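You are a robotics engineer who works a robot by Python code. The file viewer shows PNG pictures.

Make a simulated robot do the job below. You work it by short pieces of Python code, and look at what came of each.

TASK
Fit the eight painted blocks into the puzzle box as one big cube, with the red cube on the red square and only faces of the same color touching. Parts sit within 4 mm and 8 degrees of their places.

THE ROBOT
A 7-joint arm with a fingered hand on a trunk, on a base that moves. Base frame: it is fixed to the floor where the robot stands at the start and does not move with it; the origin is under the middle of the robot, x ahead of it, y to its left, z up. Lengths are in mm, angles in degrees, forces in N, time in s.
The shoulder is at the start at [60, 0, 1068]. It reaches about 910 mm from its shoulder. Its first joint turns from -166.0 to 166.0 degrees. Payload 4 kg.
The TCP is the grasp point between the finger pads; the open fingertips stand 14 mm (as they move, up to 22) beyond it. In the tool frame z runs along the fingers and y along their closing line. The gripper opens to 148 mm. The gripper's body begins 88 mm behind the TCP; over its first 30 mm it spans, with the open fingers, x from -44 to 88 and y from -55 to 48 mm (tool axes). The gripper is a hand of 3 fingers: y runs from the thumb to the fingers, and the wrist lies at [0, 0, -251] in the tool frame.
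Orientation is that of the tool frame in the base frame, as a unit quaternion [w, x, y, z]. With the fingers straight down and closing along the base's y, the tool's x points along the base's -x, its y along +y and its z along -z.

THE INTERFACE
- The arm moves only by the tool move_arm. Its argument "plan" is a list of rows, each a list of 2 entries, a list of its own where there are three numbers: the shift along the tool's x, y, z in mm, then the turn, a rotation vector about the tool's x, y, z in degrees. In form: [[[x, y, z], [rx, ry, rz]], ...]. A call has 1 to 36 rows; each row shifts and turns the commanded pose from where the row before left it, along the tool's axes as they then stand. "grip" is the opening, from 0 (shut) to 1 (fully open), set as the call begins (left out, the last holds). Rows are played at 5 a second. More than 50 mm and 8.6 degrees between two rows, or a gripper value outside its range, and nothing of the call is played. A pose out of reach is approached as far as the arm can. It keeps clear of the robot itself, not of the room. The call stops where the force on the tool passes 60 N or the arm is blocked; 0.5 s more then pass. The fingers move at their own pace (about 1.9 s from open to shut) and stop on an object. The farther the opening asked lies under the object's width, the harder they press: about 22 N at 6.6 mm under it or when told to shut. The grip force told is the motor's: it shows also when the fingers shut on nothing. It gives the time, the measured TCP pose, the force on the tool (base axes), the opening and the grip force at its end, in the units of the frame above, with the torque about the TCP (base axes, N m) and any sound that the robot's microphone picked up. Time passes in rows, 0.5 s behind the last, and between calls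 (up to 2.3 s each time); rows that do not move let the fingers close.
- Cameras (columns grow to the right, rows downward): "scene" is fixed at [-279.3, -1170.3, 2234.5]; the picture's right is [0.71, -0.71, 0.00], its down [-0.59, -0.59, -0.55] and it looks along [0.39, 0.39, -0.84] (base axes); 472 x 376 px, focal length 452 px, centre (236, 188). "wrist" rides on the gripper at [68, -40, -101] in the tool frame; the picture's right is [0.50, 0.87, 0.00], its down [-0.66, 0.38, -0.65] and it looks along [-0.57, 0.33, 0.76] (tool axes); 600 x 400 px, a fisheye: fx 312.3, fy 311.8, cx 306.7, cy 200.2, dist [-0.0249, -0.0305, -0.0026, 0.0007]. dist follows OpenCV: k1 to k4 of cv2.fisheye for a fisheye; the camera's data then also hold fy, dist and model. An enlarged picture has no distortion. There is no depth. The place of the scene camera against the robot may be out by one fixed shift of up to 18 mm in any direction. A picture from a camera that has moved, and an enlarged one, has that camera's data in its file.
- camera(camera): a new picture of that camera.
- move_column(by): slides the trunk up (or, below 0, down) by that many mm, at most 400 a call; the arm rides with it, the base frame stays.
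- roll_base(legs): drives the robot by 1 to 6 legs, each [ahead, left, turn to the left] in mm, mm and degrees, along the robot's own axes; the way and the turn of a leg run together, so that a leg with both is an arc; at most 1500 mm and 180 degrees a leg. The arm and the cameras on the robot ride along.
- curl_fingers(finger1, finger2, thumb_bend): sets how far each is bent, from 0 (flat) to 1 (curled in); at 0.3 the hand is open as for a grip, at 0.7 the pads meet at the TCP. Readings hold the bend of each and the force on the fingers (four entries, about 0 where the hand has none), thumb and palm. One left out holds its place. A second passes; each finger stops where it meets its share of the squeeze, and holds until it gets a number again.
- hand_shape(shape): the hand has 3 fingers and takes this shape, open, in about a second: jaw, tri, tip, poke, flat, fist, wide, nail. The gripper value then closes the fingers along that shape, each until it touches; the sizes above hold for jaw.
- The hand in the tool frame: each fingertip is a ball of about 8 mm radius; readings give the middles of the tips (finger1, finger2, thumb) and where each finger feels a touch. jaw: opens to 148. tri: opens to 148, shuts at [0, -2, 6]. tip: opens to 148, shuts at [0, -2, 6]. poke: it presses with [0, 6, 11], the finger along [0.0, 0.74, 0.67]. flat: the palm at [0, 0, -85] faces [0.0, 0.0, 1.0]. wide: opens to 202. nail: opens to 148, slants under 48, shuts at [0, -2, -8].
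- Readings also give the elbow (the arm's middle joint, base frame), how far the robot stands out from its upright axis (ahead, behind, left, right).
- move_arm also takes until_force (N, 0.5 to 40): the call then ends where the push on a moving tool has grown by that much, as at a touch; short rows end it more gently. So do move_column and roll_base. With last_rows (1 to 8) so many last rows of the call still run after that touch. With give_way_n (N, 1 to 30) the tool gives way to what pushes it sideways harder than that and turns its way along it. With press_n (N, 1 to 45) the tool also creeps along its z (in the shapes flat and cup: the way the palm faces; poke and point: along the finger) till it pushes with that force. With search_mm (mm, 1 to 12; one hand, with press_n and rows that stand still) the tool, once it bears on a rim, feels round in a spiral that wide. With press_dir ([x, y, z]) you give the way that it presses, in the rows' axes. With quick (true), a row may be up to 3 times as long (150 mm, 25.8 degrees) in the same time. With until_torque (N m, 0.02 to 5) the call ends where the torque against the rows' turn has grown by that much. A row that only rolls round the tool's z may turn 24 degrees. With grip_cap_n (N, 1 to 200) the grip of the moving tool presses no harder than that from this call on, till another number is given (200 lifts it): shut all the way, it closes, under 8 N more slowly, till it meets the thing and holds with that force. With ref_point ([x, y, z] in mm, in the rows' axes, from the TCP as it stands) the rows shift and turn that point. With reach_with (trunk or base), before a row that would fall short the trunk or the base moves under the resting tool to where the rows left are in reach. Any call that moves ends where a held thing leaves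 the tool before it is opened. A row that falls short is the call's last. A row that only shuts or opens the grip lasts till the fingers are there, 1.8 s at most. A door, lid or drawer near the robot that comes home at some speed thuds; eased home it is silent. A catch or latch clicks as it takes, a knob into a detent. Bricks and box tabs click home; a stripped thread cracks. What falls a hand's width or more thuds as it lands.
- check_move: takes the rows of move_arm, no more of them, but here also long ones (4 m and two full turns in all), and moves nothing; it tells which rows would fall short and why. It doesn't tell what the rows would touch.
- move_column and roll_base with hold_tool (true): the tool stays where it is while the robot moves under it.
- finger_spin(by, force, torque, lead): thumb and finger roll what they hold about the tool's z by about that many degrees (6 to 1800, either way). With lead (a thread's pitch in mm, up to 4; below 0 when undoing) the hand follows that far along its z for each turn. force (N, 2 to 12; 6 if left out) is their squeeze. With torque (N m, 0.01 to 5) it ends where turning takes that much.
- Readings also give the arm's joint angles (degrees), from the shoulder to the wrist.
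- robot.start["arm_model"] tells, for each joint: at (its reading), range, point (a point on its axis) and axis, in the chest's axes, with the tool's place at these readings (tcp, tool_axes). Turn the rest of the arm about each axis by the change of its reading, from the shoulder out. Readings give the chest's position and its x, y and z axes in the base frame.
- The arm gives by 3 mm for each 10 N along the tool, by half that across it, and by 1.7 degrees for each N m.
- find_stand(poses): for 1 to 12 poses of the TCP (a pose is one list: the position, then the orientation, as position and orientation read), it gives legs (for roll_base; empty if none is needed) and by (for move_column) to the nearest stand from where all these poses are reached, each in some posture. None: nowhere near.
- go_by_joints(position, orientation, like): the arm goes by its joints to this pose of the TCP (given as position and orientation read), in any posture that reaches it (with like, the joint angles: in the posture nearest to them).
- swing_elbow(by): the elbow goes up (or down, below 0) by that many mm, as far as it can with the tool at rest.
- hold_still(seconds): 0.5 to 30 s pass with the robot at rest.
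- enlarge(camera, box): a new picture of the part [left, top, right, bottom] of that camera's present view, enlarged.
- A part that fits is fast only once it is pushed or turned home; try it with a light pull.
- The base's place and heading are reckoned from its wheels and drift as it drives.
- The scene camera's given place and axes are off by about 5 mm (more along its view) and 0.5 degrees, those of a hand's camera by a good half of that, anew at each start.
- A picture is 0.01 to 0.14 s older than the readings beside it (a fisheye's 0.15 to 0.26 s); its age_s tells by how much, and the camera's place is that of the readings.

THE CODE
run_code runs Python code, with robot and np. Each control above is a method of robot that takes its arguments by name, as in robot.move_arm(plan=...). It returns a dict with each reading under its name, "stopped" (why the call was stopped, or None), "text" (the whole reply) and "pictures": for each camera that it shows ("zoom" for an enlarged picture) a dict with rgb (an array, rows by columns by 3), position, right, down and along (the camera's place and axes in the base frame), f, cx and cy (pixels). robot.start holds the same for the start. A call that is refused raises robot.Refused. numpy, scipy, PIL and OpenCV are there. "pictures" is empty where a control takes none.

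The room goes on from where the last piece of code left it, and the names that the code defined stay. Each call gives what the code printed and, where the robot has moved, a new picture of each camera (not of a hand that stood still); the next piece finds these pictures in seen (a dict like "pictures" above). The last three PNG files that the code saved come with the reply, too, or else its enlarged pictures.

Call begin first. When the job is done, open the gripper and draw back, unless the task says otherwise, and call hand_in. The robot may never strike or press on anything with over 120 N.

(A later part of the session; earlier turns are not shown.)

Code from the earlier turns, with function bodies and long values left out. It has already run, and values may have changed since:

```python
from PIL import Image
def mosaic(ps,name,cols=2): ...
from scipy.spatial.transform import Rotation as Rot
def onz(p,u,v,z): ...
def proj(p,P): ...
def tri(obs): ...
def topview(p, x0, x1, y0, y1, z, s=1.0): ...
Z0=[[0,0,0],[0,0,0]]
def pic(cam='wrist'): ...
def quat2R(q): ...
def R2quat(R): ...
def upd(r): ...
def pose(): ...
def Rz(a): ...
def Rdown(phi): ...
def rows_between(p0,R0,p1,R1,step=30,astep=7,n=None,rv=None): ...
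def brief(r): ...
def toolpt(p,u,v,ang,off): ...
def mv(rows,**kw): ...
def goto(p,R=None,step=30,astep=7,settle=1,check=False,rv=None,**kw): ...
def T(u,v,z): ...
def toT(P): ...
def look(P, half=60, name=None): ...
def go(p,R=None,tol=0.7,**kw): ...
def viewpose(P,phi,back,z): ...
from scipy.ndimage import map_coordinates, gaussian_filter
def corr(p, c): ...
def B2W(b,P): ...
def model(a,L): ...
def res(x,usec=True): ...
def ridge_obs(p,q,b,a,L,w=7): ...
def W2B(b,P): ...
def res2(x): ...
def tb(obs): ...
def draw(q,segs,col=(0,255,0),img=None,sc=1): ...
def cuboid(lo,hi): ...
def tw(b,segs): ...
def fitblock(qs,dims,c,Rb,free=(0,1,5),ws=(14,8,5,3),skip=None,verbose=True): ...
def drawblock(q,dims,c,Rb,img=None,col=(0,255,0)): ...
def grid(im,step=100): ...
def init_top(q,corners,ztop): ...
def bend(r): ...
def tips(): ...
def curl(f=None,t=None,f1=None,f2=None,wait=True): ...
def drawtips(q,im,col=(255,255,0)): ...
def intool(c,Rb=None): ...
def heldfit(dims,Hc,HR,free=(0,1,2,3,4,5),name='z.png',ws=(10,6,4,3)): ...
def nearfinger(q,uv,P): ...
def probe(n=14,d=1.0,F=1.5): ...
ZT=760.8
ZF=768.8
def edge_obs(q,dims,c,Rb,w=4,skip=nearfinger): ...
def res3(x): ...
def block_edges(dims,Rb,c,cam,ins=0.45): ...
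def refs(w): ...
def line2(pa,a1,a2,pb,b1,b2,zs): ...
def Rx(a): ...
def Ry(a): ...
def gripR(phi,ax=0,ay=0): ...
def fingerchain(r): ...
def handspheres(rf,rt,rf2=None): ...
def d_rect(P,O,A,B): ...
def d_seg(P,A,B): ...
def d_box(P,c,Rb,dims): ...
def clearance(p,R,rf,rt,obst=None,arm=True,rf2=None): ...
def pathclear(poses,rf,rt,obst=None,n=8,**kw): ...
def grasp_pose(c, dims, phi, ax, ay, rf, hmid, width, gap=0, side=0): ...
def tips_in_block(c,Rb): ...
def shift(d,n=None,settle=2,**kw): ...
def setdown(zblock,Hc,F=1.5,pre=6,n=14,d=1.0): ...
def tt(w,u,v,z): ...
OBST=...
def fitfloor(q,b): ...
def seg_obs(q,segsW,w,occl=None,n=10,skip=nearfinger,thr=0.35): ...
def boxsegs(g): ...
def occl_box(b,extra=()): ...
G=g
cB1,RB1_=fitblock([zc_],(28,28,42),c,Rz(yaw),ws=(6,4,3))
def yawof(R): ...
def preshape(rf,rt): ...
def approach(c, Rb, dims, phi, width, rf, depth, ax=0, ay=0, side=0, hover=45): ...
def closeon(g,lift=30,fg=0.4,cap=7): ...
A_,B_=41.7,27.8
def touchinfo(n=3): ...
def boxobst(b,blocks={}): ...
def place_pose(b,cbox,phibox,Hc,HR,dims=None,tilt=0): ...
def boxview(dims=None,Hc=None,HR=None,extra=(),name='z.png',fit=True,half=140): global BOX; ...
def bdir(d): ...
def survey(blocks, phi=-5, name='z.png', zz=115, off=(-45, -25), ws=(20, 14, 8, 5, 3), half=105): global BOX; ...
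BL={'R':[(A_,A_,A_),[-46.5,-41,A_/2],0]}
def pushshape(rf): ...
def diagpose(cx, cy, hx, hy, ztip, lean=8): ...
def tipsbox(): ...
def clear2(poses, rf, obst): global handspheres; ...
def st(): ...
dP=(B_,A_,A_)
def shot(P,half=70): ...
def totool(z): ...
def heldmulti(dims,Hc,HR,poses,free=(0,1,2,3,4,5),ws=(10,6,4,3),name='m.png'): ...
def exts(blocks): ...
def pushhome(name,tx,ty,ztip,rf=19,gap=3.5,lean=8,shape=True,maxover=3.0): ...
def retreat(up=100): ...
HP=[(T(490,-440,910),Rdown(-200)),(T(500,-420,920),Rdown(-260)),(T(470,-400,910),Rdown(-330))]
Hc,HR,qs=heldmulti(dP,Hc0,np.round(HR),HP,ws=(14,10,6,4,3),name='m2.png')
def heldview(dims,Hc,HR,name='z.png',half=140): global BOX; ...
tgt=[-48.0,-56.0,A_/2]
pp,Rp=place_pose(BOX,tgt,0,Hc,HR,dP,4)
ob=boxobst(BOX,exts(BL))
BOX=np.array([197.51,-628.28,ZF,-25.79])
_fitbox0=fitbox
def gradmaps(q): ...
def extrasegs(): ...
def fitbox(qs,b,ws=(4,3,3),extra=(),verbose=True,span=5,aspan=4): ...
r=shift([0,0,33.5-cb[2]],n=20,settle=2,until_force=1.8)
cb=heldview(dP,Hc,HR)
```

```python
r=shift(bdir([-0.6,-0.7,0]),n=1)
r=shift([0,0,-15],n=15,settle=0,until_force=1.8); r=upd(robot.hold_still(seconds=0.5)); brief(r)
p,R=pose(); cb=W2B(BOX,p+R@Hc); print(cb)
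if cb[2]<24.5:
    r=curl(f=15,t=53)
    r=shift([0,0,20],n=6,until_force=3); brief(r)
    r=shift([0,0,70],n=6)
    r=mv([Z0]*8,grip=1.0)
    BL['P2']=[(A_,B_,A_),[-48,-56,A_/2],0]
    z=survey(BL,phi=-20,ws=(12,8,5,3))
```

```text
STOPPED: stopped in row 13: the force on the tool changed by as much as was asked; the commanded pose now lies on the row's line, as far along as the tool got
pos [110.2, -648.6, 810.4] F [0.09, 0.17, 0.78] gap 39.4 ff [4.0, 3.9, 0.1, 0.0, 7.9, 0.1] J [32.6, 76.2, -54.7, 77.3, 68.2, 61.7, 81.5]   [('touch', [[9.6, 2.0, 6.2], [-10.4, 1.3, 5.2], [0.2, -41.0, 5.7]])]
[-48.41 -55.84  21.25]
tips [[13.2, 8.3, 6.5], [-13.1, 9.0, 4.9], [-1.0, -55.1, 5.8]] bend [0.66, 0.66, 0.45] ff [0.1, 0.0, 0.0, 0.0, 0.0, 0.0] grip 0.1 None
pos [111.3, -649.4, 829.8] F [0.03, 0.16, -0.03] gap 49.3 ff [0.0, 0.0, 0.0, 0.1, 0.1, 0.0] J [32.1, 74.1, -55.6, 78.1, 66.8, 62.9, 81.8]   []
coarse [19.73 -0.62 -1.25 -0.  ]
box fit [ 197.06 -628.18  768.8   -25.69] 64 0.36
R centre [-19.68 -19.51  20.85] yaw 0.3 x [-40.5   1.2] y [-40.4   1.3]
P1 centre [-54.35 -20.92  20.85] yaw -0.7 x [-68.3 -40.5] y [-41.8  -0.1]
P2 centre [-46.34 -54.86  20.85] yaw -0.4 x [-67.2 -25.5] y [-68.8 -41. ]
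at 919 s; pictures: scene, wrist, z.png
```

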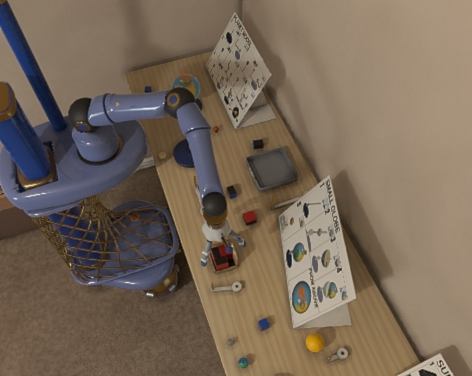

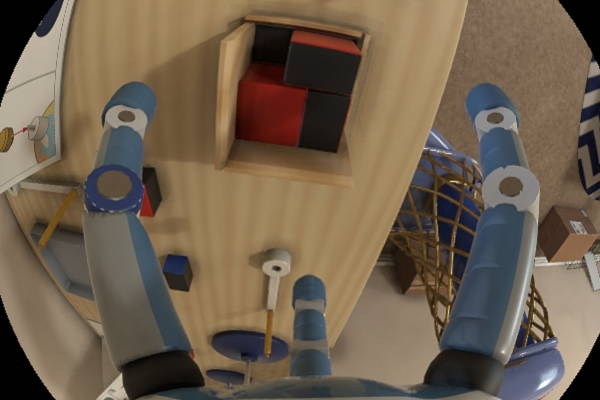

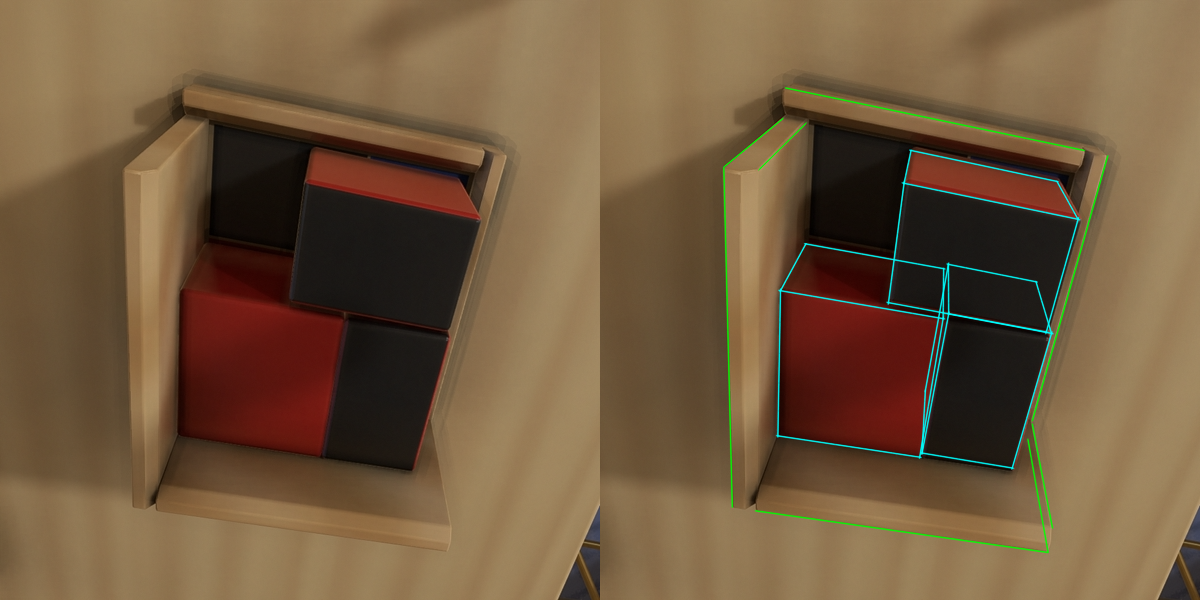

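```python
BL['R'][1:]=[np.array([-20.05,-20.05,A_/2]),0]; BL['P1'][1:]=[np.array([-54.8,-20.05,A_/2]),0]
pushhome('P2',0.8-A_/2,-40.9-B_/2,21,maxover=0.8)
retreat(); r=mv([Z0]*12,grip=1.0)
z=survey(BL,phi=-35,off=(-50,-40),ws=(8,6,4,3))
```

```text
tips [[17.1, 10.1, 6.0], [-17.0, 10.7, 6.4], [0.3, 28.2, -38.0]] bend [0.64, 0.64, 1.0] ff [0.0, 0.0, 0.1, 0.0, 0.0, 0.0] grip 0.1 None
[[ 17.1  10.1   6. ]
 [-17.   10.7   6.4]
 [  0.3  28.2 -38. ]] [0.1, 0.0, 0.0, 0.0, 0.0, 0.0]
{'uwall': (15.5, 'thf'), 'vwall': (41.1, 'f22'), 'frim': (5.3, 'f20'), 'rrim': (5.3, 'f10'), 'table': (21.3, 'f10'), 'hub2': (42.5, 'f10'), 'pin2': (38.8, 'thf'), 'R': (5.8, 'f20'), 'P1': (1.0, 'f21')}
tips [[-54.8, -79.7, 20.3], [-79.4, -56.1, 20.0]] Fbox [ 0.06 -0.04  0.14] ff [0.0, 0.1, 0.0, 0.0, 0.0, 0.0] touch []
tips [[-28.0, -80.6, 21.6], [-52.6, -56.9, 21.1]] Fbox [ 0.02  0.02 -0.42] ff [0.0, 0.0, 0.0, 0.0, 0.0, 0.0] touch []
tips [[-24.2, -76.9, 21.7], [-48.7, -53.2, 21.2]] Fbox [-0.07 -0.13  0.27] ff [0.1, 0.1, 0.1, 0.1, 0.0, 0.0] touch []
steps 3.6 3.6
coarse [27.44  0.   -0.62 -0.  ]
box fit [ 197.01 -628.62  768.8   -25.51] 80 0.34
R centre [-19.46 -19.45  20.85] yaw -0.0 x [-40.3   1.4] y [-40.3   1.4]
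P1 centre [-54.52 -19.49  20.85] yaw -1.4 x [-68.4 -40.6] y [-40.3   1.4]
P2 centre [-20.12 -53.76  20.85] yaw -0.5 x [-41.    0.7] y [-67.7 -39.9]
at 963 s; pictures: scene, wrist, z.png
```

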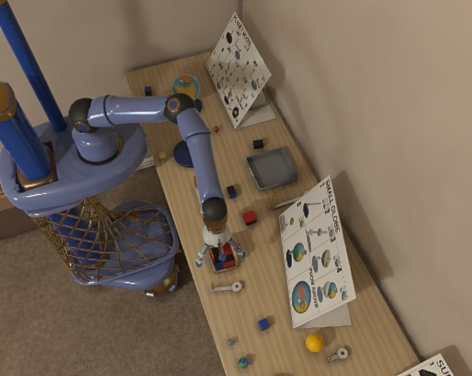

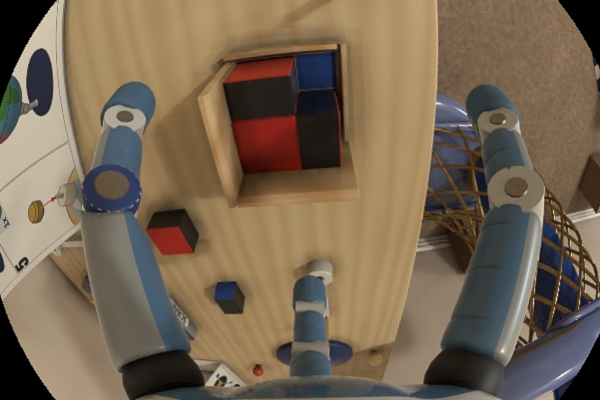

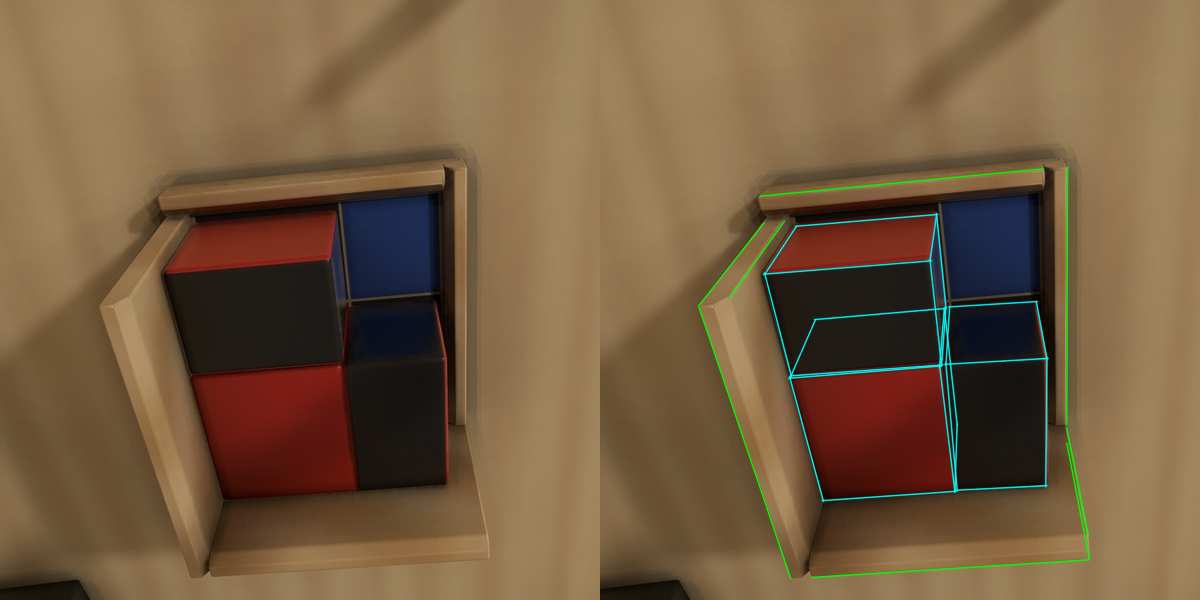

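```python
BL['R'][1:]=[np.array([-19.7,-19.7,A_/2]),0]; BL['P1'][1:]=[np.array([-54.4,-19.7,A_/2]),0]; BL['P2'][1:]=[np.array([-19.7,-54.4,A_/2]),0]
r=go(T(400,-480,1000),Rdown(-300)); r=go(T(400,-100,1070),Rdown(-200)); r=go(T(340,330,1050),Rdown(-135)); brief(r)
OBST.pop('BB1')
dB=(B_,B_,A_); phi=yawof(RB1_)-180
pg,Rg=grasp_pose(cB1,dB,phi,0,0,10.5,17,B_,gap=4.5)
print(pathclear([pose(),(pg+[0,0,45],Rg),(pg,Rg)],11,48))
preshape(11,48)
g=approach(cB1,RB1_,dB,phi,B_,10.5,4.2)
```

```text
pos [445.8, 158.3, 1049.7] F [0.22, -0.13, 0.13] gap 146.9 ff [0.0, 0.1, 0.0, 0.1, 0.1, 0.0] J [-63.0, 23.2, -7.3, 99.7, 3.5, 57.4, -14.0]   []
{'sign2': (688.5, 'fore'), 'sign1': (245.0, 'f22'), 'table': (30.0, 'f10'), 'globe': (95.0, 'palm'), 'gbase': (101.5, 'th0'), 'pole': (330.5, 'fore'), 'pin1': (446.0, 'fore'), 'hub1': (503.1, 'th2'), 'tray': (524.8, 'fore'), 'redball': (342.6, 'th1'), 'RBflat': (638.0, 'fore'), 'lwall': (108.9, 'wrist')}
tips [[16.9, 9.8, 8.1], [-14.4, 9.1, 8.2], [0.0, -57.0, 8.3]] bend [0.63, 0.64, 0.48] ff [0.1, 0.1, 0.1, 0.0, 0.0, 0.0] grip 0.1 None
tips [[9.9, 5.3, 5.5], [-10.7, 6.2, 6.3], [0.1, -48.7, 5.9]]
fit c [459.55 188.66 781.8 ] ypr [45.85  0.    0.  ] n 82 med 0.6
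pos [473.2, 203.0, 804.1] F [0.08, -0.09, 0.12] gap 41.1 ff [0.0, 0.0, 0.0, 0.0, 0.1, 0.1] J [-62.2, 56.0, -3.6, 91.3, 5.7, 33.0, -14.0]   []
fit c [459.01 188.01 781.8 ] ypr [45.44  0.    0.  ] n 78 med 0.29
tips in grip frame (x to thumb, y, z from centre)
 [[-25.13  -8.66  17.09]
 [-26.03  11.94  16.25]
 [ 28.87   1.12  16.76]]
at 997 s; pictures: scene, wrist, m.png
```

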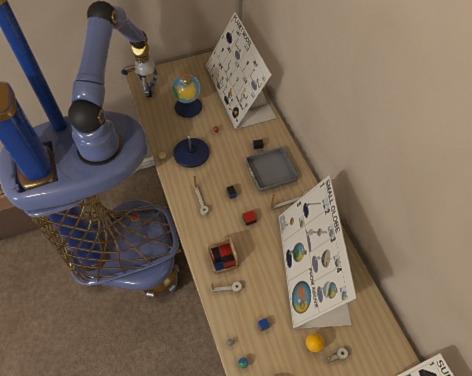

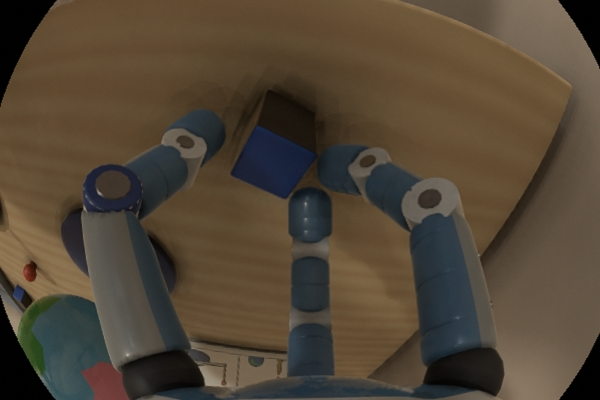

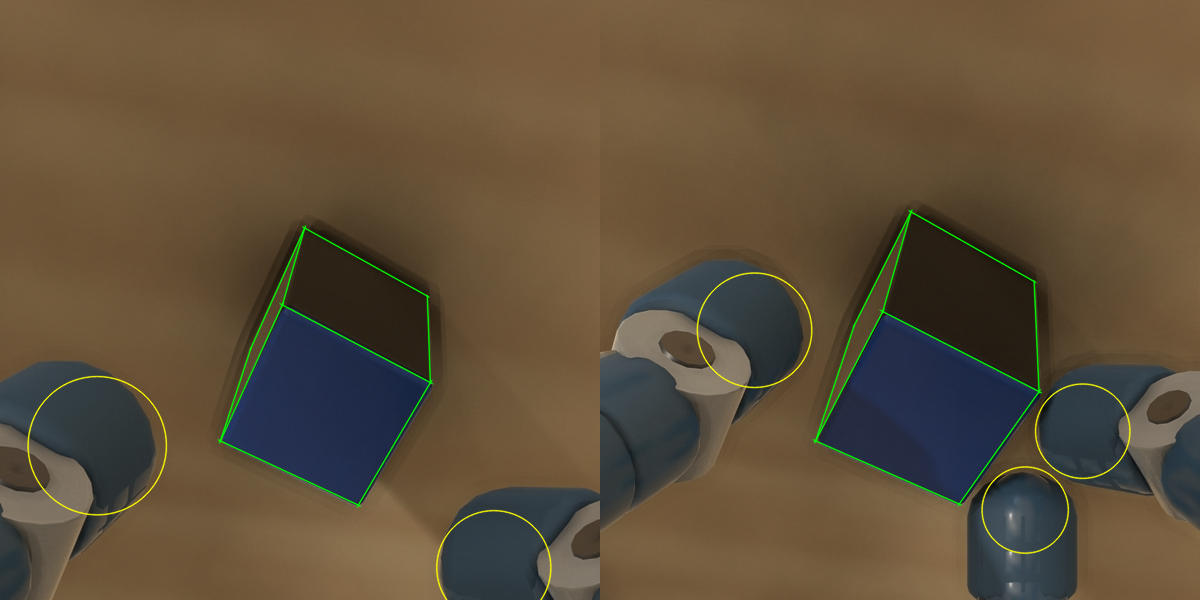

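```python
Hc,HR=closeon(g,cap=7,fg=0.5)
ts=touchinfo()
p,R=pose(); r=goto(p+[0,0,60],R,step=12); r=go(T(350,340,1050),R,step=20); r=go(T(400,-100,1050),Rdown(-170)); r=go(T(480,-380,980),Rdown(-200)); brief(r)
Hc0=np.array([Hc[0],(ts[:2,1].mean()+ts[2,1])/2,Hc[2]])
Hc,HR,qs=heldmulti(dB,Hc0,np.round(HR),HP,ws=(14,10,6,4,3),name='m2.png'); print(Hc0)
```

```text
adjust [ 3.18 -1.38 -0.07]
tips [[9.8, 6.2, 5.7], [-9.5, 6.9, 6.1], [-0.1, -33.6, 6.3]] bend [0.68, 0.68, 0.58] ff [3.4, 3.1, 0.0, 0.0, 6.5, 0.0] grip 6.4 [[9.8, -0.2, 6.1], [-9.8, 0.8, 6.6], [0.4, -27.4, 7.1]]
fit c [459.73 191.4  781.8 ] ypr [46.69  0.    0.  ] n 63 med 0.44
held [  0.07 -13.99  22.23] touch [[9.7, 0.0, 5.5], [-9.5, 1.0, 6.1], [-0.4, -27.7, 6.8]]
pos [471.0, 200.0, 834.0] F [0.23, 0.11, 0.09] gap 25.8 ff [3.4, 3.0, 0.0, 0.1, 6.4, 0.0] J [-62.3, 51.7, -3.7, 93.6, 5.3, 35.0, -13.7]   [('touch', [[10.0, -0.5, 5.6], [-10.3, 0.6, 5.9], [1.1, -27.9, 6.9]])]
touch mean [[10.133333333333333, 0.13333333333333333, 5.566666666666666], [-9.799999999999999, -0.10000000000000002, 5.866666666666667], [0.13333333333333336, -27.566666666666666, 6.833333333333333]]
pos [279.1, -544.6, 981.7] F [-0.12, 0.08, -0.42] gap 25.7 ff [3.2, 2.9, 0.1, 0.0, 6.0, 0.1] J [12.8, 41.0, -40.5, 94.3, 30.8, 56.3, -67.2]   [('touch', [[9.7, -0.4, 6.2], [-10.2, 0.0, 5.2], [-0.3, -27.9, 7.3]])]
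held [ -0.29 -13.82  21.56] rot vs square [-1.21 -1.65 -0.45]
[  0.07 -13.78  22.23]
at 1030 s; pictures: scene, wrist, m.png, m2.png
```

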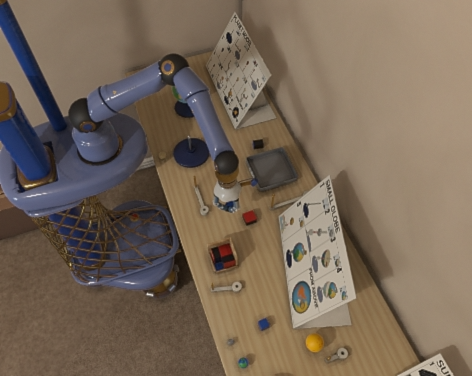

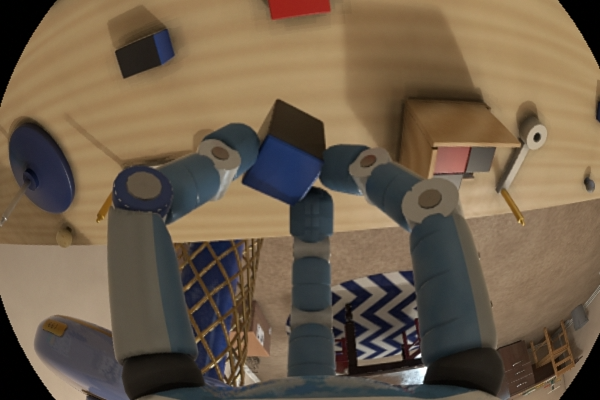

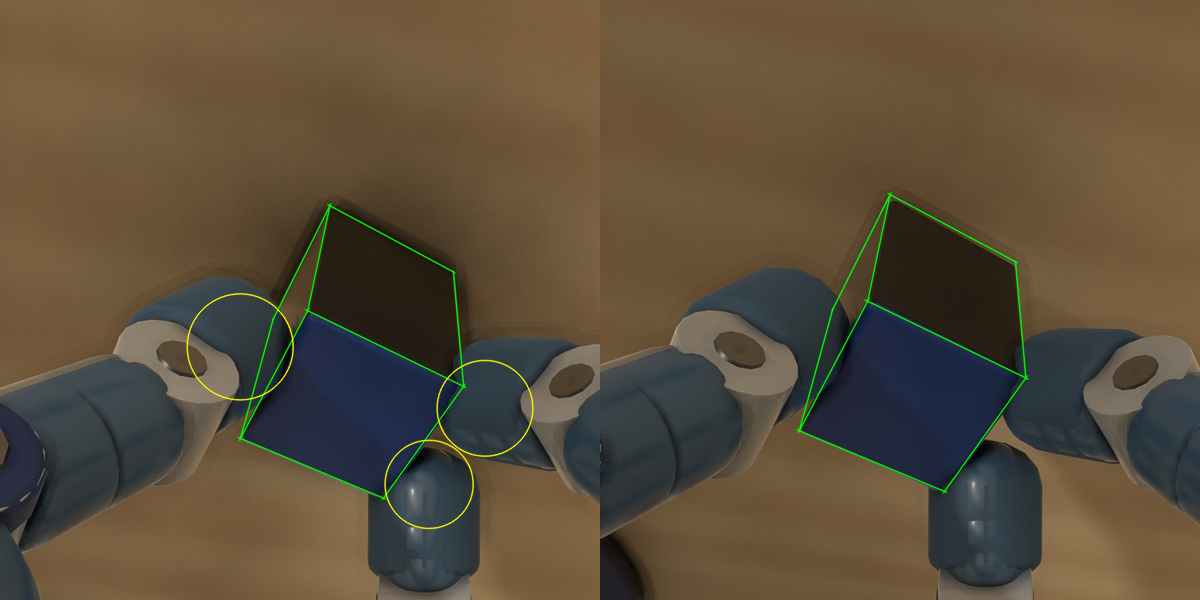

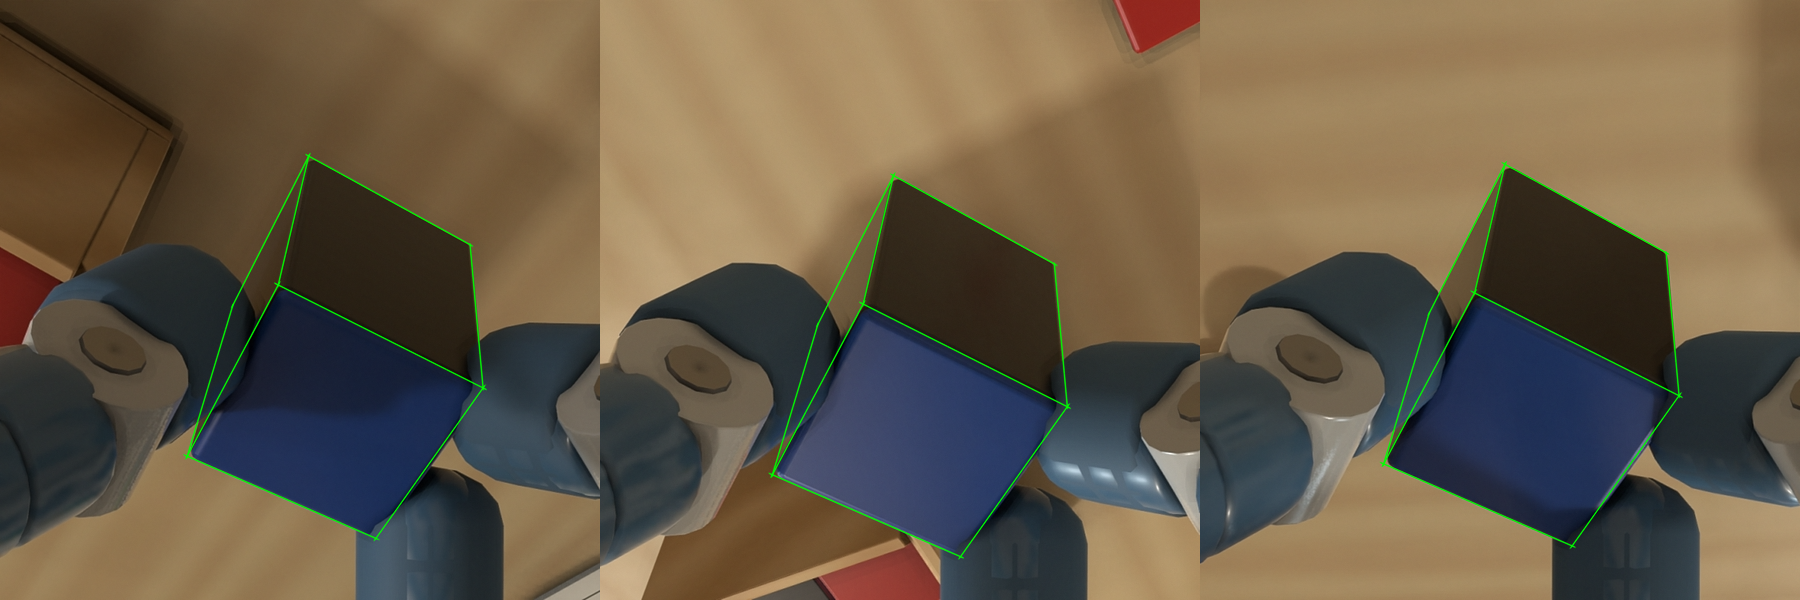

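```python
tgt=[-55.6,-55.6,A_/2]
pp,Rp=place_pose(BOX,tgt,0,Hc,HR,dB,0)
r=go(pp+[0,0,130],Rp,step=20); r=go(pp+[0,0,48],Rp,step=10); brief(r)
cb=heldview(dB,Hc,HR,'a.png')
r=shift(bdir([-55.8-cb[0],-55.8-cb[1],0]),n=1)
r=shift([0,0,39-cb[2]],n=16,settle=2,until_force=1.8); brief(r)
cb=heldview(dB,Hc,HR,'b.png',half=110)
```

```text
pos [108.2, -649.0, 856.9] F [-0.14, -0.15, -0.15] gap 25.7 ff [3.0, 2.9, 0.0, 0.0, 6.0, 0.0] J [27.4, 73.5, -61.9, 82.0, 69.8, 64.4, 80.9]   [('touch', [[9.3, 0.6, 6.5], [-11.2, -0.2, 5.9], [-0.1, -27.8, 7.4]])]
coarse [44.46  0.    1.25  1.6 ]
box fit [ 197.01 -627.69  768.8   -25.2 ] 54 0.38
held block in box frame [-55.71 -56.18  67.55] yaw 0.1
tilt of block [-0.07 -0.3   0.07]
pos [110.3, -646.7, 829.7] F [-0.01, 0.34, -0.32] gap 25.7 ff [3.0, 2.9, 0.1, 0.0, 6.0, 0.0] J [28.1, 75.8, -59.7, 81.5, 71.3, 61.9, 80.4]   [('touch', [[9.5, 0.0, 6.1], [-9.9, -0.6, 5.9], [-0.7, -28.1, 7.0]])]
coarse [41.62 -0.62 -1.25 -0.8 ]
box fit [ 196.5  -629.16  768.8   -25.64] 48 0.38
held block in box frame [-55.66 -55.56  40.11] yaw 0.5
tilt of block [-0.12 -0.26  0.48]
at 1044 s; pictures: scene, wrist, a.png, z.png, b.png
```

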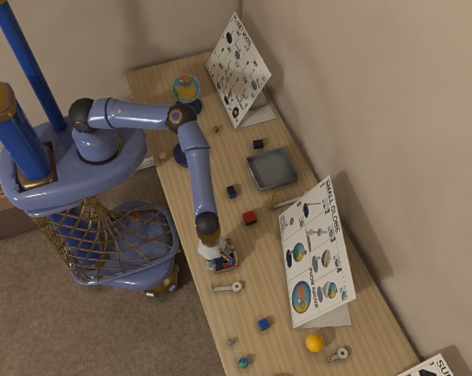

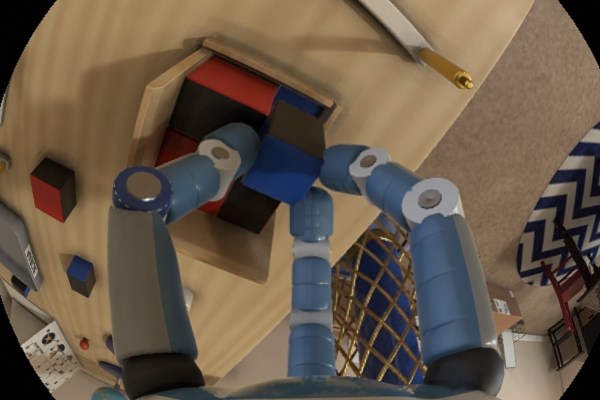

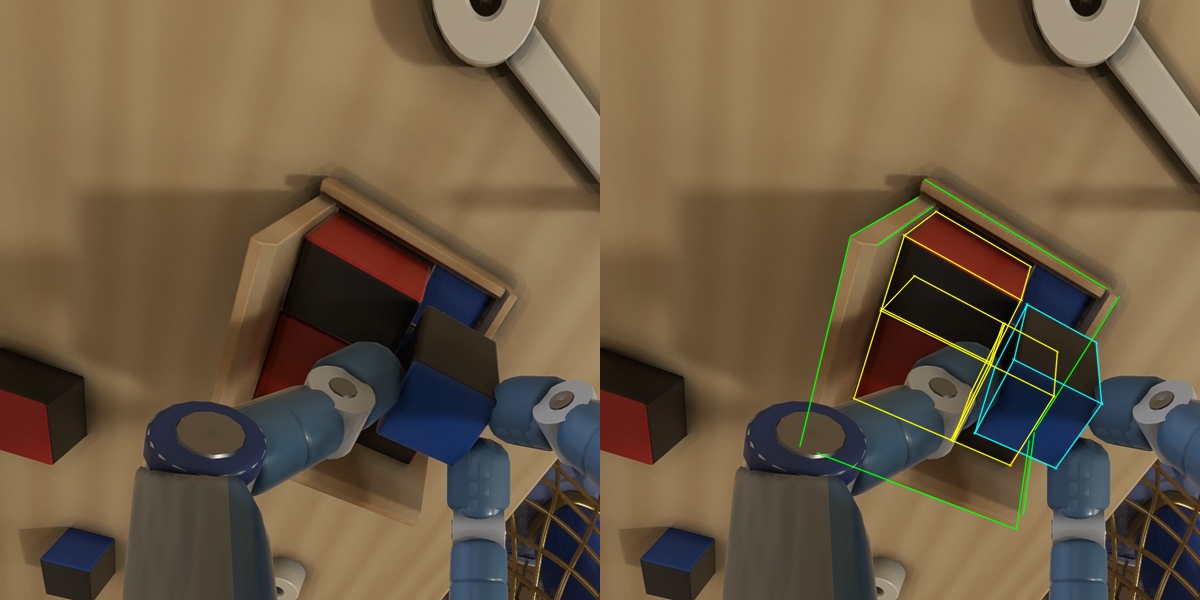

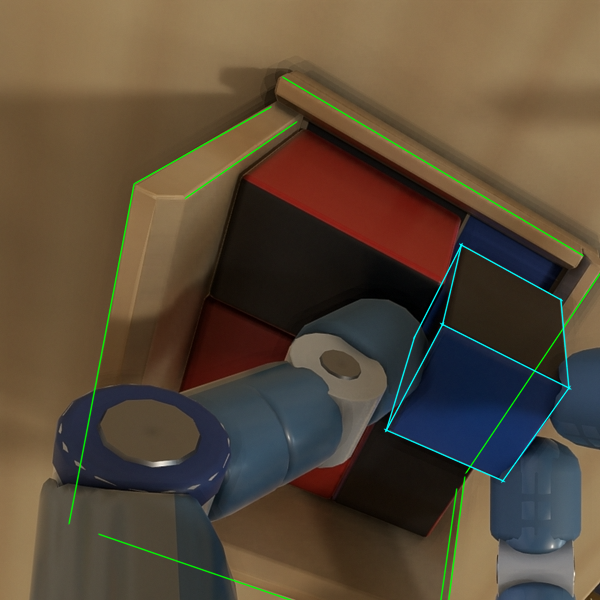

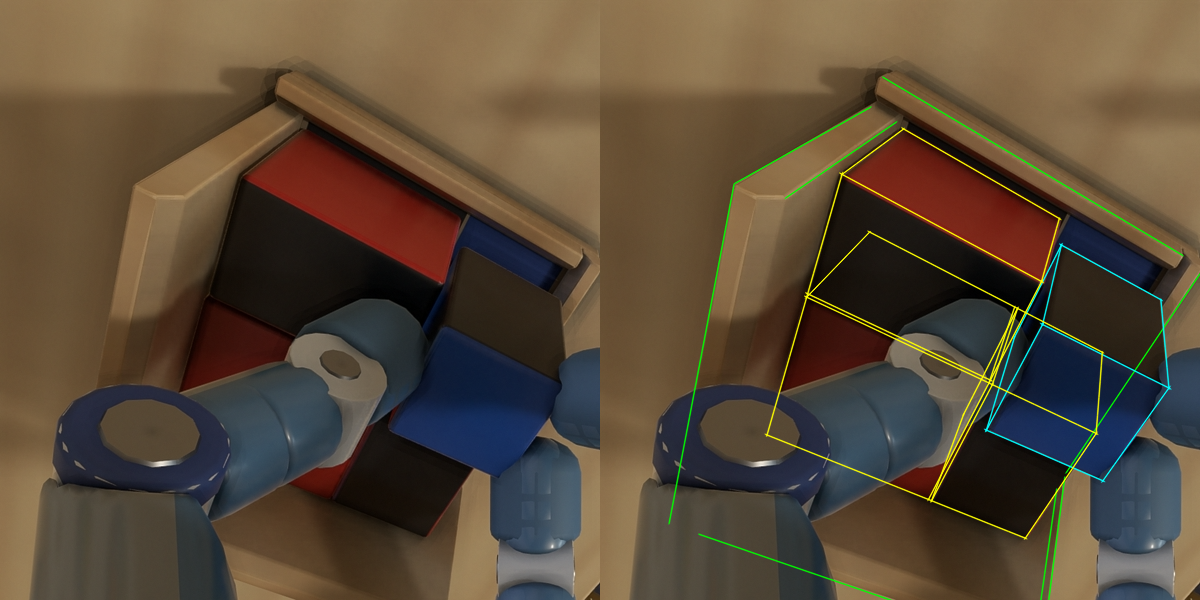

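```python
r=shift(bdir([0.5,0.5,0]),n=1)
r=shift([0,0,-9],n=12,settle=0,until_force=1.5); r=upd(robot.hold_still(seconds=0.5)); brief(r)
p,R=pose(); cb=W2B(BOX,p+R@Hc); print(cb, tipsbox())
assert cb[2]<36.5
r=shift([0,0,0.7],n=1)
r=curl(f=14.5,t=41); print(r['text'][-300:])
r=shift([0,0,20],n=6,until_force=3); brief(r)
r=shift([0,0,60],n=6)
r=mv([Z0]*8,grip=1.0)
BL['Q1']=[(B_,B_,A_),[-55,-55,A_/2],0]
z=survey(BL,phi=-35,off=(-50,-40),ws=(8,6,4,3))
```

```text
STOPPED: stopped in row 9: the force on the tool changed by as much as was asked; the commanded pose now lies on the row's line, as far along as the tool got
pos [111.7, -648.2, 824.9] F [-0.47, -0.01, 0.56] gap 25.8 ff [3.1, 2.6, 0.1, 0.0, 6.4, 0.1] J [27.9, 76.6, -60.3, 81.4, 72.3, 62.2, 80.1]   [('touch', [[10.2, 1.1, 7.2], [-9.7, 0.4, 6.9], [-0.5, -28.3, 8.1]])]
[-53.8  -54.26  34.93] [[-75.23 -63.47  49.4 ]
 [-74.88 -44.11  47.7 ]
 [-35.14 -53.77  50.5 ]]
tips [[13.7, 7.8, 6.3], [-13.0, 8.0, 6.7], [-0.2, -41.5, 6.2]] bend [0.66, 0.66, 0.52] ff [0.1, 0.0, 0.0, 0.0, 0.1, 0.0] grip 0.0 None
2.2, 62.3, 80.2]
elbow: [249.7, -377.4, 1206.9]
trunk travel left (down, up): [-582.0, 8.0]
robot x, y, heading: [11.0, -72.1, -23.7]
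stands out: [413.0, 346.0, 310.0, 580.0]
chest position: [12.2, -71.1, 1147.2]
chest axes: [[0.9171, -0.3988, -0.0001], [0.3988, 0.9171, 0.0001], [0.0, -0.0001, 1.0]]
pos [110.6, -647.3, 847.2] F [-0.29, -0.07, -0.22] gap 36.5 ff [0.0, 0.0, 0.1, 0.1, 0.0, 0.0] J [27.3, 74.4, -61.3, 82.2, 70.6, 63.6, 80.6]   []
coarse [23.62  2.5   1.25 -0.  ]
box fit [ 198.51 -627.41  768.8   -25.38] 80 0.51
R centre [-19.53 -19.79  20.85] yaw -0.0 x [-40.4   1.3] y [-40.6   1.1]
P1 centre [-54.61 -19.91  20.85] yaw -0.3 x [-68.5 -40.7] y [-40.8   0.9]
P2 centre [-20.16 -54.39  20.85] yaw -1.3 x [-41.    0.7] y [-68.3 -40.5]
Q1 centre [-56.27 -57.82  20.85] yaw 0.3 x [-70.2 -42.4] y [-71.7 -43.9]
at 1059 s; pictures: scene, wrist, z.png
```

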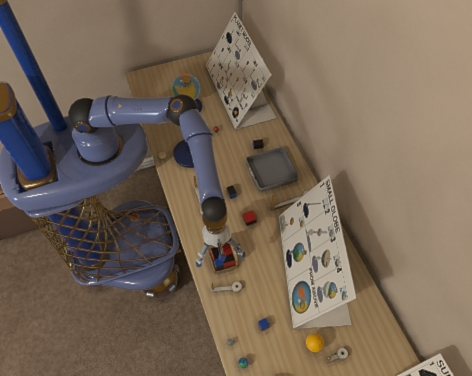

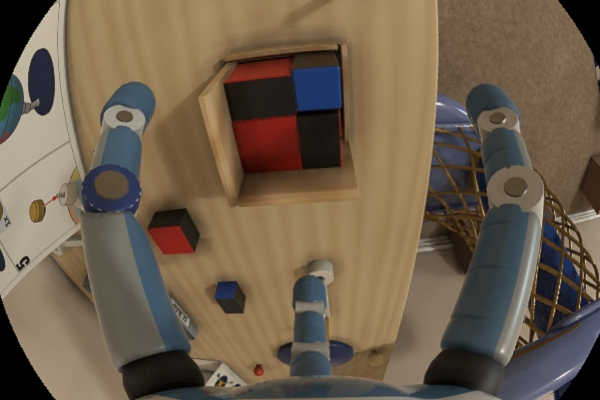

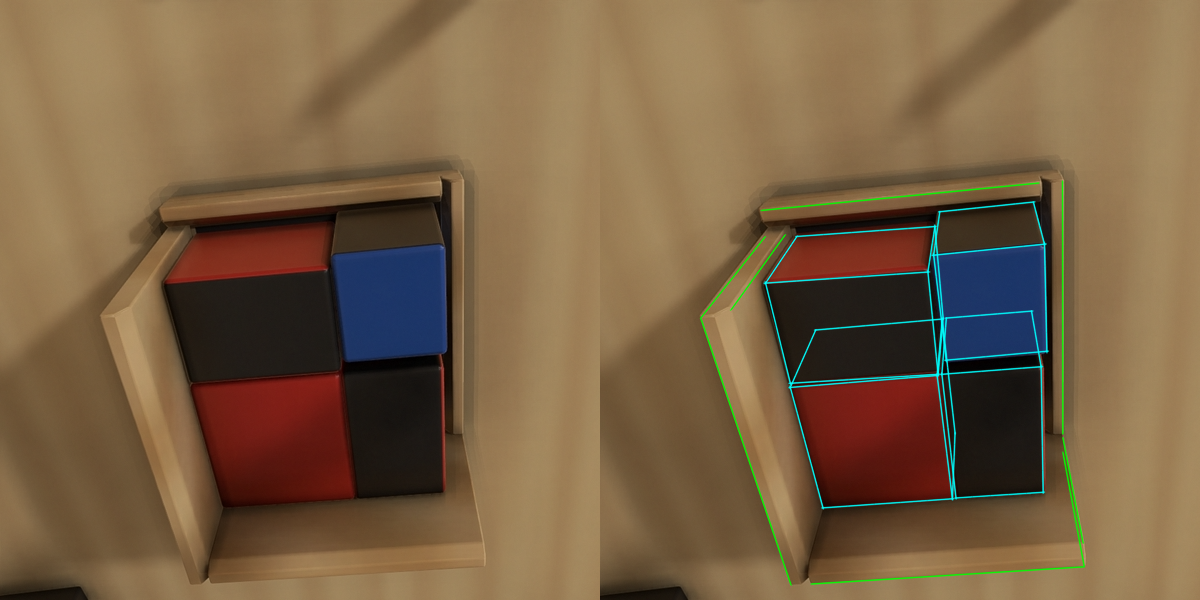

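```python
BL['R'][1:]=[np.array([-19.7,-19.7,A_/2]),0]; BL['P1'][1:]=[np.array([-54.4,-19.7,A_/2]),0]; BL['P2'][1:]=[np.array([-19.7,-54.4,A_/2]),0]
pushhome('Q1',-54.5,-54.5,19,maxover=0.8,gap=4)
retreat(); r=mv([Z0]*12,grip=1.0)
z=survey(BL,phi=-45,off=(-55,-50),ws=(8,6,4,3))
```

```text
tips [[17.0, 10.4, 5.9], [-17.2, 9.7, 6.3], [-0.2, 27.5, -38.3]] bend [0.64, 0.64, 1.0] ff [0.1, 0.1, 0.0, 0.1, 0.1, 0.1] grip 0.0 None
[[ 17.   10.4   5.9]
 [-17.2   9.7   6.3]
 [ -0.2  27.5 -38.3]] [0.0, 0.0, 0.1, 0.0, 0.1, 0.0]
{'uwall': (43.5, 'thf'), 'vwall': (43.1, 'thf'), 'frim': (3.1, 'f20'), 'rrim': (3.1, 'f10'), 'table': (19.1, 'f10'), 'hub2': (38.9, 'f10'), 'pin2': (35.5, 'thf'), 'R': (23.4, 'thf'), 'P1': (6.1, 'f20'), 'P2': (6.2, 'f10')}
tips [[-59.6, -82.8, 19.2], [-83.3, -58.2, 19.0]] Fbox [-0.03  0.18 -0.04] ff [0.1, 0.1, 0.1, 0.0, 0.0, 0.0] touch []
tips [[-55.3, -78.4, 19.6], [-79.1, -53.7, 19.3]] Fbox [ 0.37 -0.03 -0.02] ff [0.1, 0.0, 0.1, 0.0, 0.0, 0.1] touch []
tips [[-50.6, -73.7, 18.4], [-75.0, -51.4, 18.3]] Fbox [-0.84 -0.81  0.25] ff [1.1, 1.3, 0.0, 0.0, 0.0, 0.1] touch [True, True, False]
steps 3.6 3.0
STOPPED: stopped in row 4: the held thing left the tool; the commanded pose is now the measured one
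coarse [26.37  1.25  0.   -0.  ]
box fit [ 199.92 -627.33  768.8   -25.55] 80 0.25
R centre [-19.57 -19.41  20.85] yaw 0.0 x [-40.4   1.3] y [-40.3   1.4]
P1 centre [-54.71 -19.93  20.85] yaw -3.2 x [-68.6 -40.8] y [-40.8   0.9]
P2 centre [-19.38 -53.69  20.85] yaw 0.1 x [-40.2   1.5] y [-67.6 -39.8]
Q1 centre [-56.2  -54.48  20.85] yaw 0.4 x [-70.1 -42.3] y [-68.4 -40.6]
at 1106 s; pictures: scene, wrist, z.png
```

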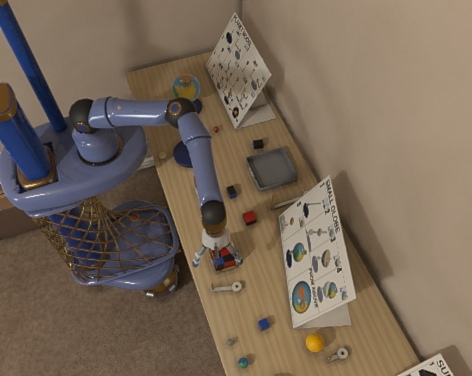

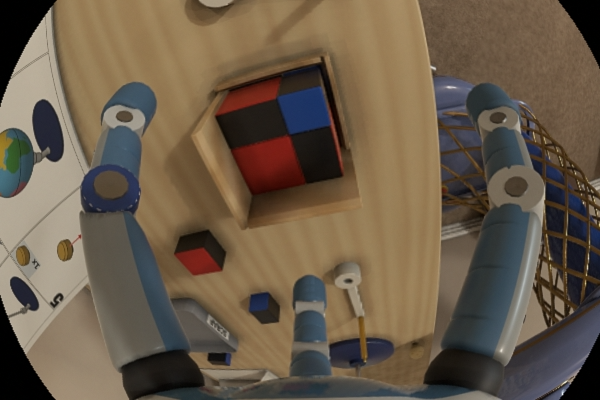

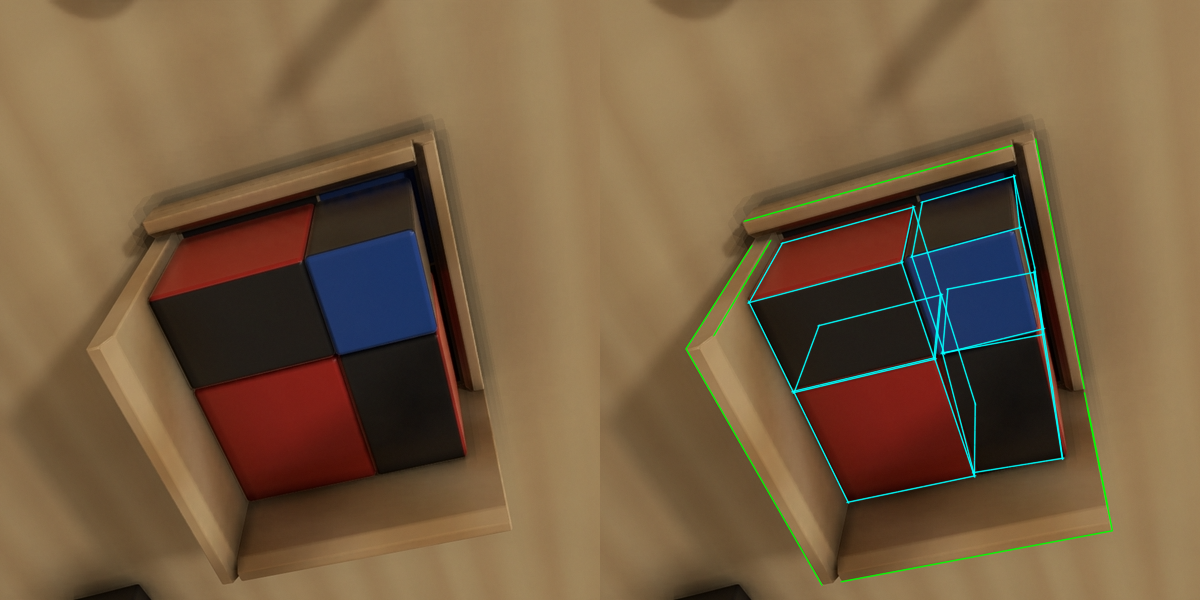

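```python
for k,c in {'R':(-19.7,-19.7),'P1':(-54.4,-19.7),'P2':(-19.7,-54.4),'Q1':(-54.4,-54.4)}.items(): BL[k][1:]=[np.array([c[0],c[1],A_/2]),0]
r=go(T(480,-420,930),Rdown(-300)); r=go(T(520,-370,900),Rdown(-202)); brief(r)
w,z=shot(T(549,-393,775),70); w,z2=shot(T(525,-265,775),70); mosaic([z,z2],'m.png')
```

```text
pos [318.3, -553.2, 900.3] F [0.14, -0.12, -0.16] gap 146.9 ff [0.0, 0.0, 0.0, 0.1, 0.0, 0.0] J [16.3, 50.5, -32.1, 88.7, 32.3, 50.3, -61.7]   []
at 1118 s; pictures: scene, wrist, m.png
```

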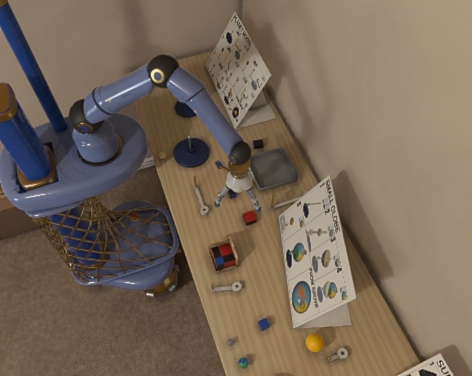

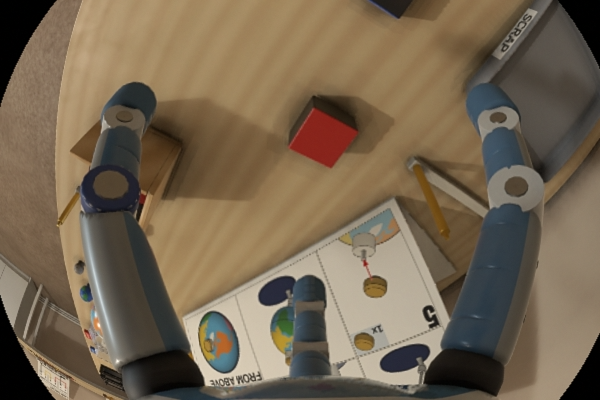

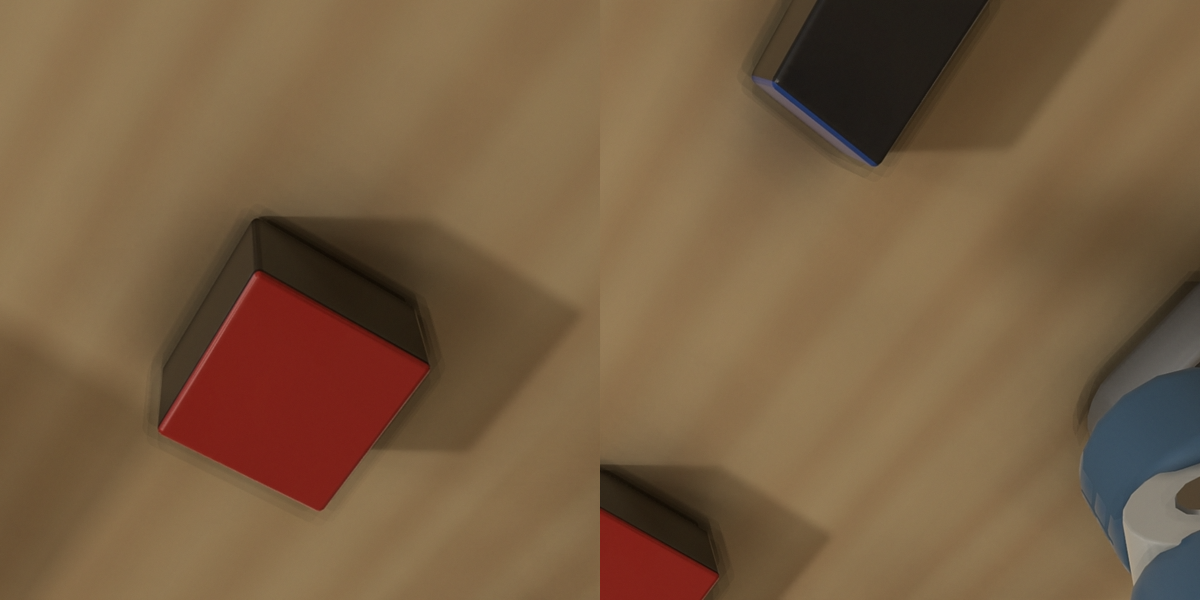

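```python
pin3=onz(w,414,162,ZT+5); print('pin3',toT(pin3),[toT(onz(w,446,236,zz)) for zz in(840,860,880)])
OBST['pin3']=lambda P:d_seg(P,pin3,pin3+[0,0,115])-5
OBST.pop('RBflat')
dF=(A_,A_,B_)
c,yaw=init_top(z,[(257,270),(430,368),(321,512),(158,430)],ZT+28); c[2]=ZT+B_/2
cF,RF=fitblock([z],dF,c,Rz(yaw),ws=(6,4,3)); print(toT(cF))
phi=yawof(RF)-180
pg,Rg=grasp_pose(cF,dF,phi,0,0,14,8,A_,gap=4.5)
cl=pathclear([pose(),(pg+[0,0,45],Rg),(pg,Rg)],14,60,{**OBST,**boxobst(BOX)}); print(phi,cl)
assert min(v[0] for v in cl.values())>8
preshape(14,60)
g=approach(cF,RF,dF,phi,A_,14,6)
```

```text
pin3 [ 641.76 -378.48  765.8 ] [array([ 666.48, -390.29,  840.  ]), array([ 642.84, -379.76,  860.  ]), array([ 619.19, -369.23,  880.  ])]
sides [40.5, 40.2, 40.6, 40.1] c [ 333.86 -590.24  788.8 ] yaw -22.1
fit c [ 333.77 -590.56  774.7 ] ypr [-21.31   0.     0.  ] n 84 med 0.3
[ 549.32 -398.02  774.7 ]
-201.30684951529742 {'sign2': (71.8, 'f22'), 'sign1': (379.7, 'cam'), 'table': (13.9, 'f10'), 'globe': (459.8, 'cam'), 'gbase': (488.2, 'cam'), 'pole': (283.3, 'cam'), 'pin1': (164.8, 'cam'), 'hub1': (122.8, 'th0'), 'tray': (72.6, 'f12'), 'redball': (369.4, 'cam'), 'lwall': (823.0, 'fore'), 'pin3': (13.3, 'palm'), 'uwall': (89.8, 'th2'), 'vwall': (93.4, 'th2'), 'frim': (154.6, 'th1'), 'rrim': (162.0, 'th0'), 'hub2': (237.0, 'th0'), 'pin2': (265.1, 'th1')}
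tips [[15.8, 8.8, 7.5], [-15.0, 9.2, 7.3], [0.1, -62.8, 6.3]] bend [0.64, 0.65, 0.42] ff [0.1, 0.0, 0.1, 0.1, 0.0, 0.0] grip 0.1 None
tips [[14.0, 8.2, 6.0], [-14.0, 7.6, 6.5], [0.1, -62.8, 6.3]]
fit c [ 334.17 -592.23  774.7 ] ypr [-21.51   0.     0.  ] n 66 med 0.25
pos [358.2, -601.7, 786.5] F [-0.05, -0.24, 0.07] gap 57.6 ff [0.0, 0.0, 0.0, 0.0, 0.0, 0.0] J [21.8, 71.7, -28.2, 66.0, 36.0, 50.7, -57.9]   []
fit c [ 335.53 -591.63  774.7 ] ypr [-20.88   0.     0.  ] n 66 med 0.62
tips in grip frame (x to thumb, y, z from centre)
 [[-33.25 -12.97   6.52]
 [-32.59  15.03   5.93]
 [ 37.78   0.78   6.  ]]
at 1133 s; pictures: scene, wrist, m.png
```

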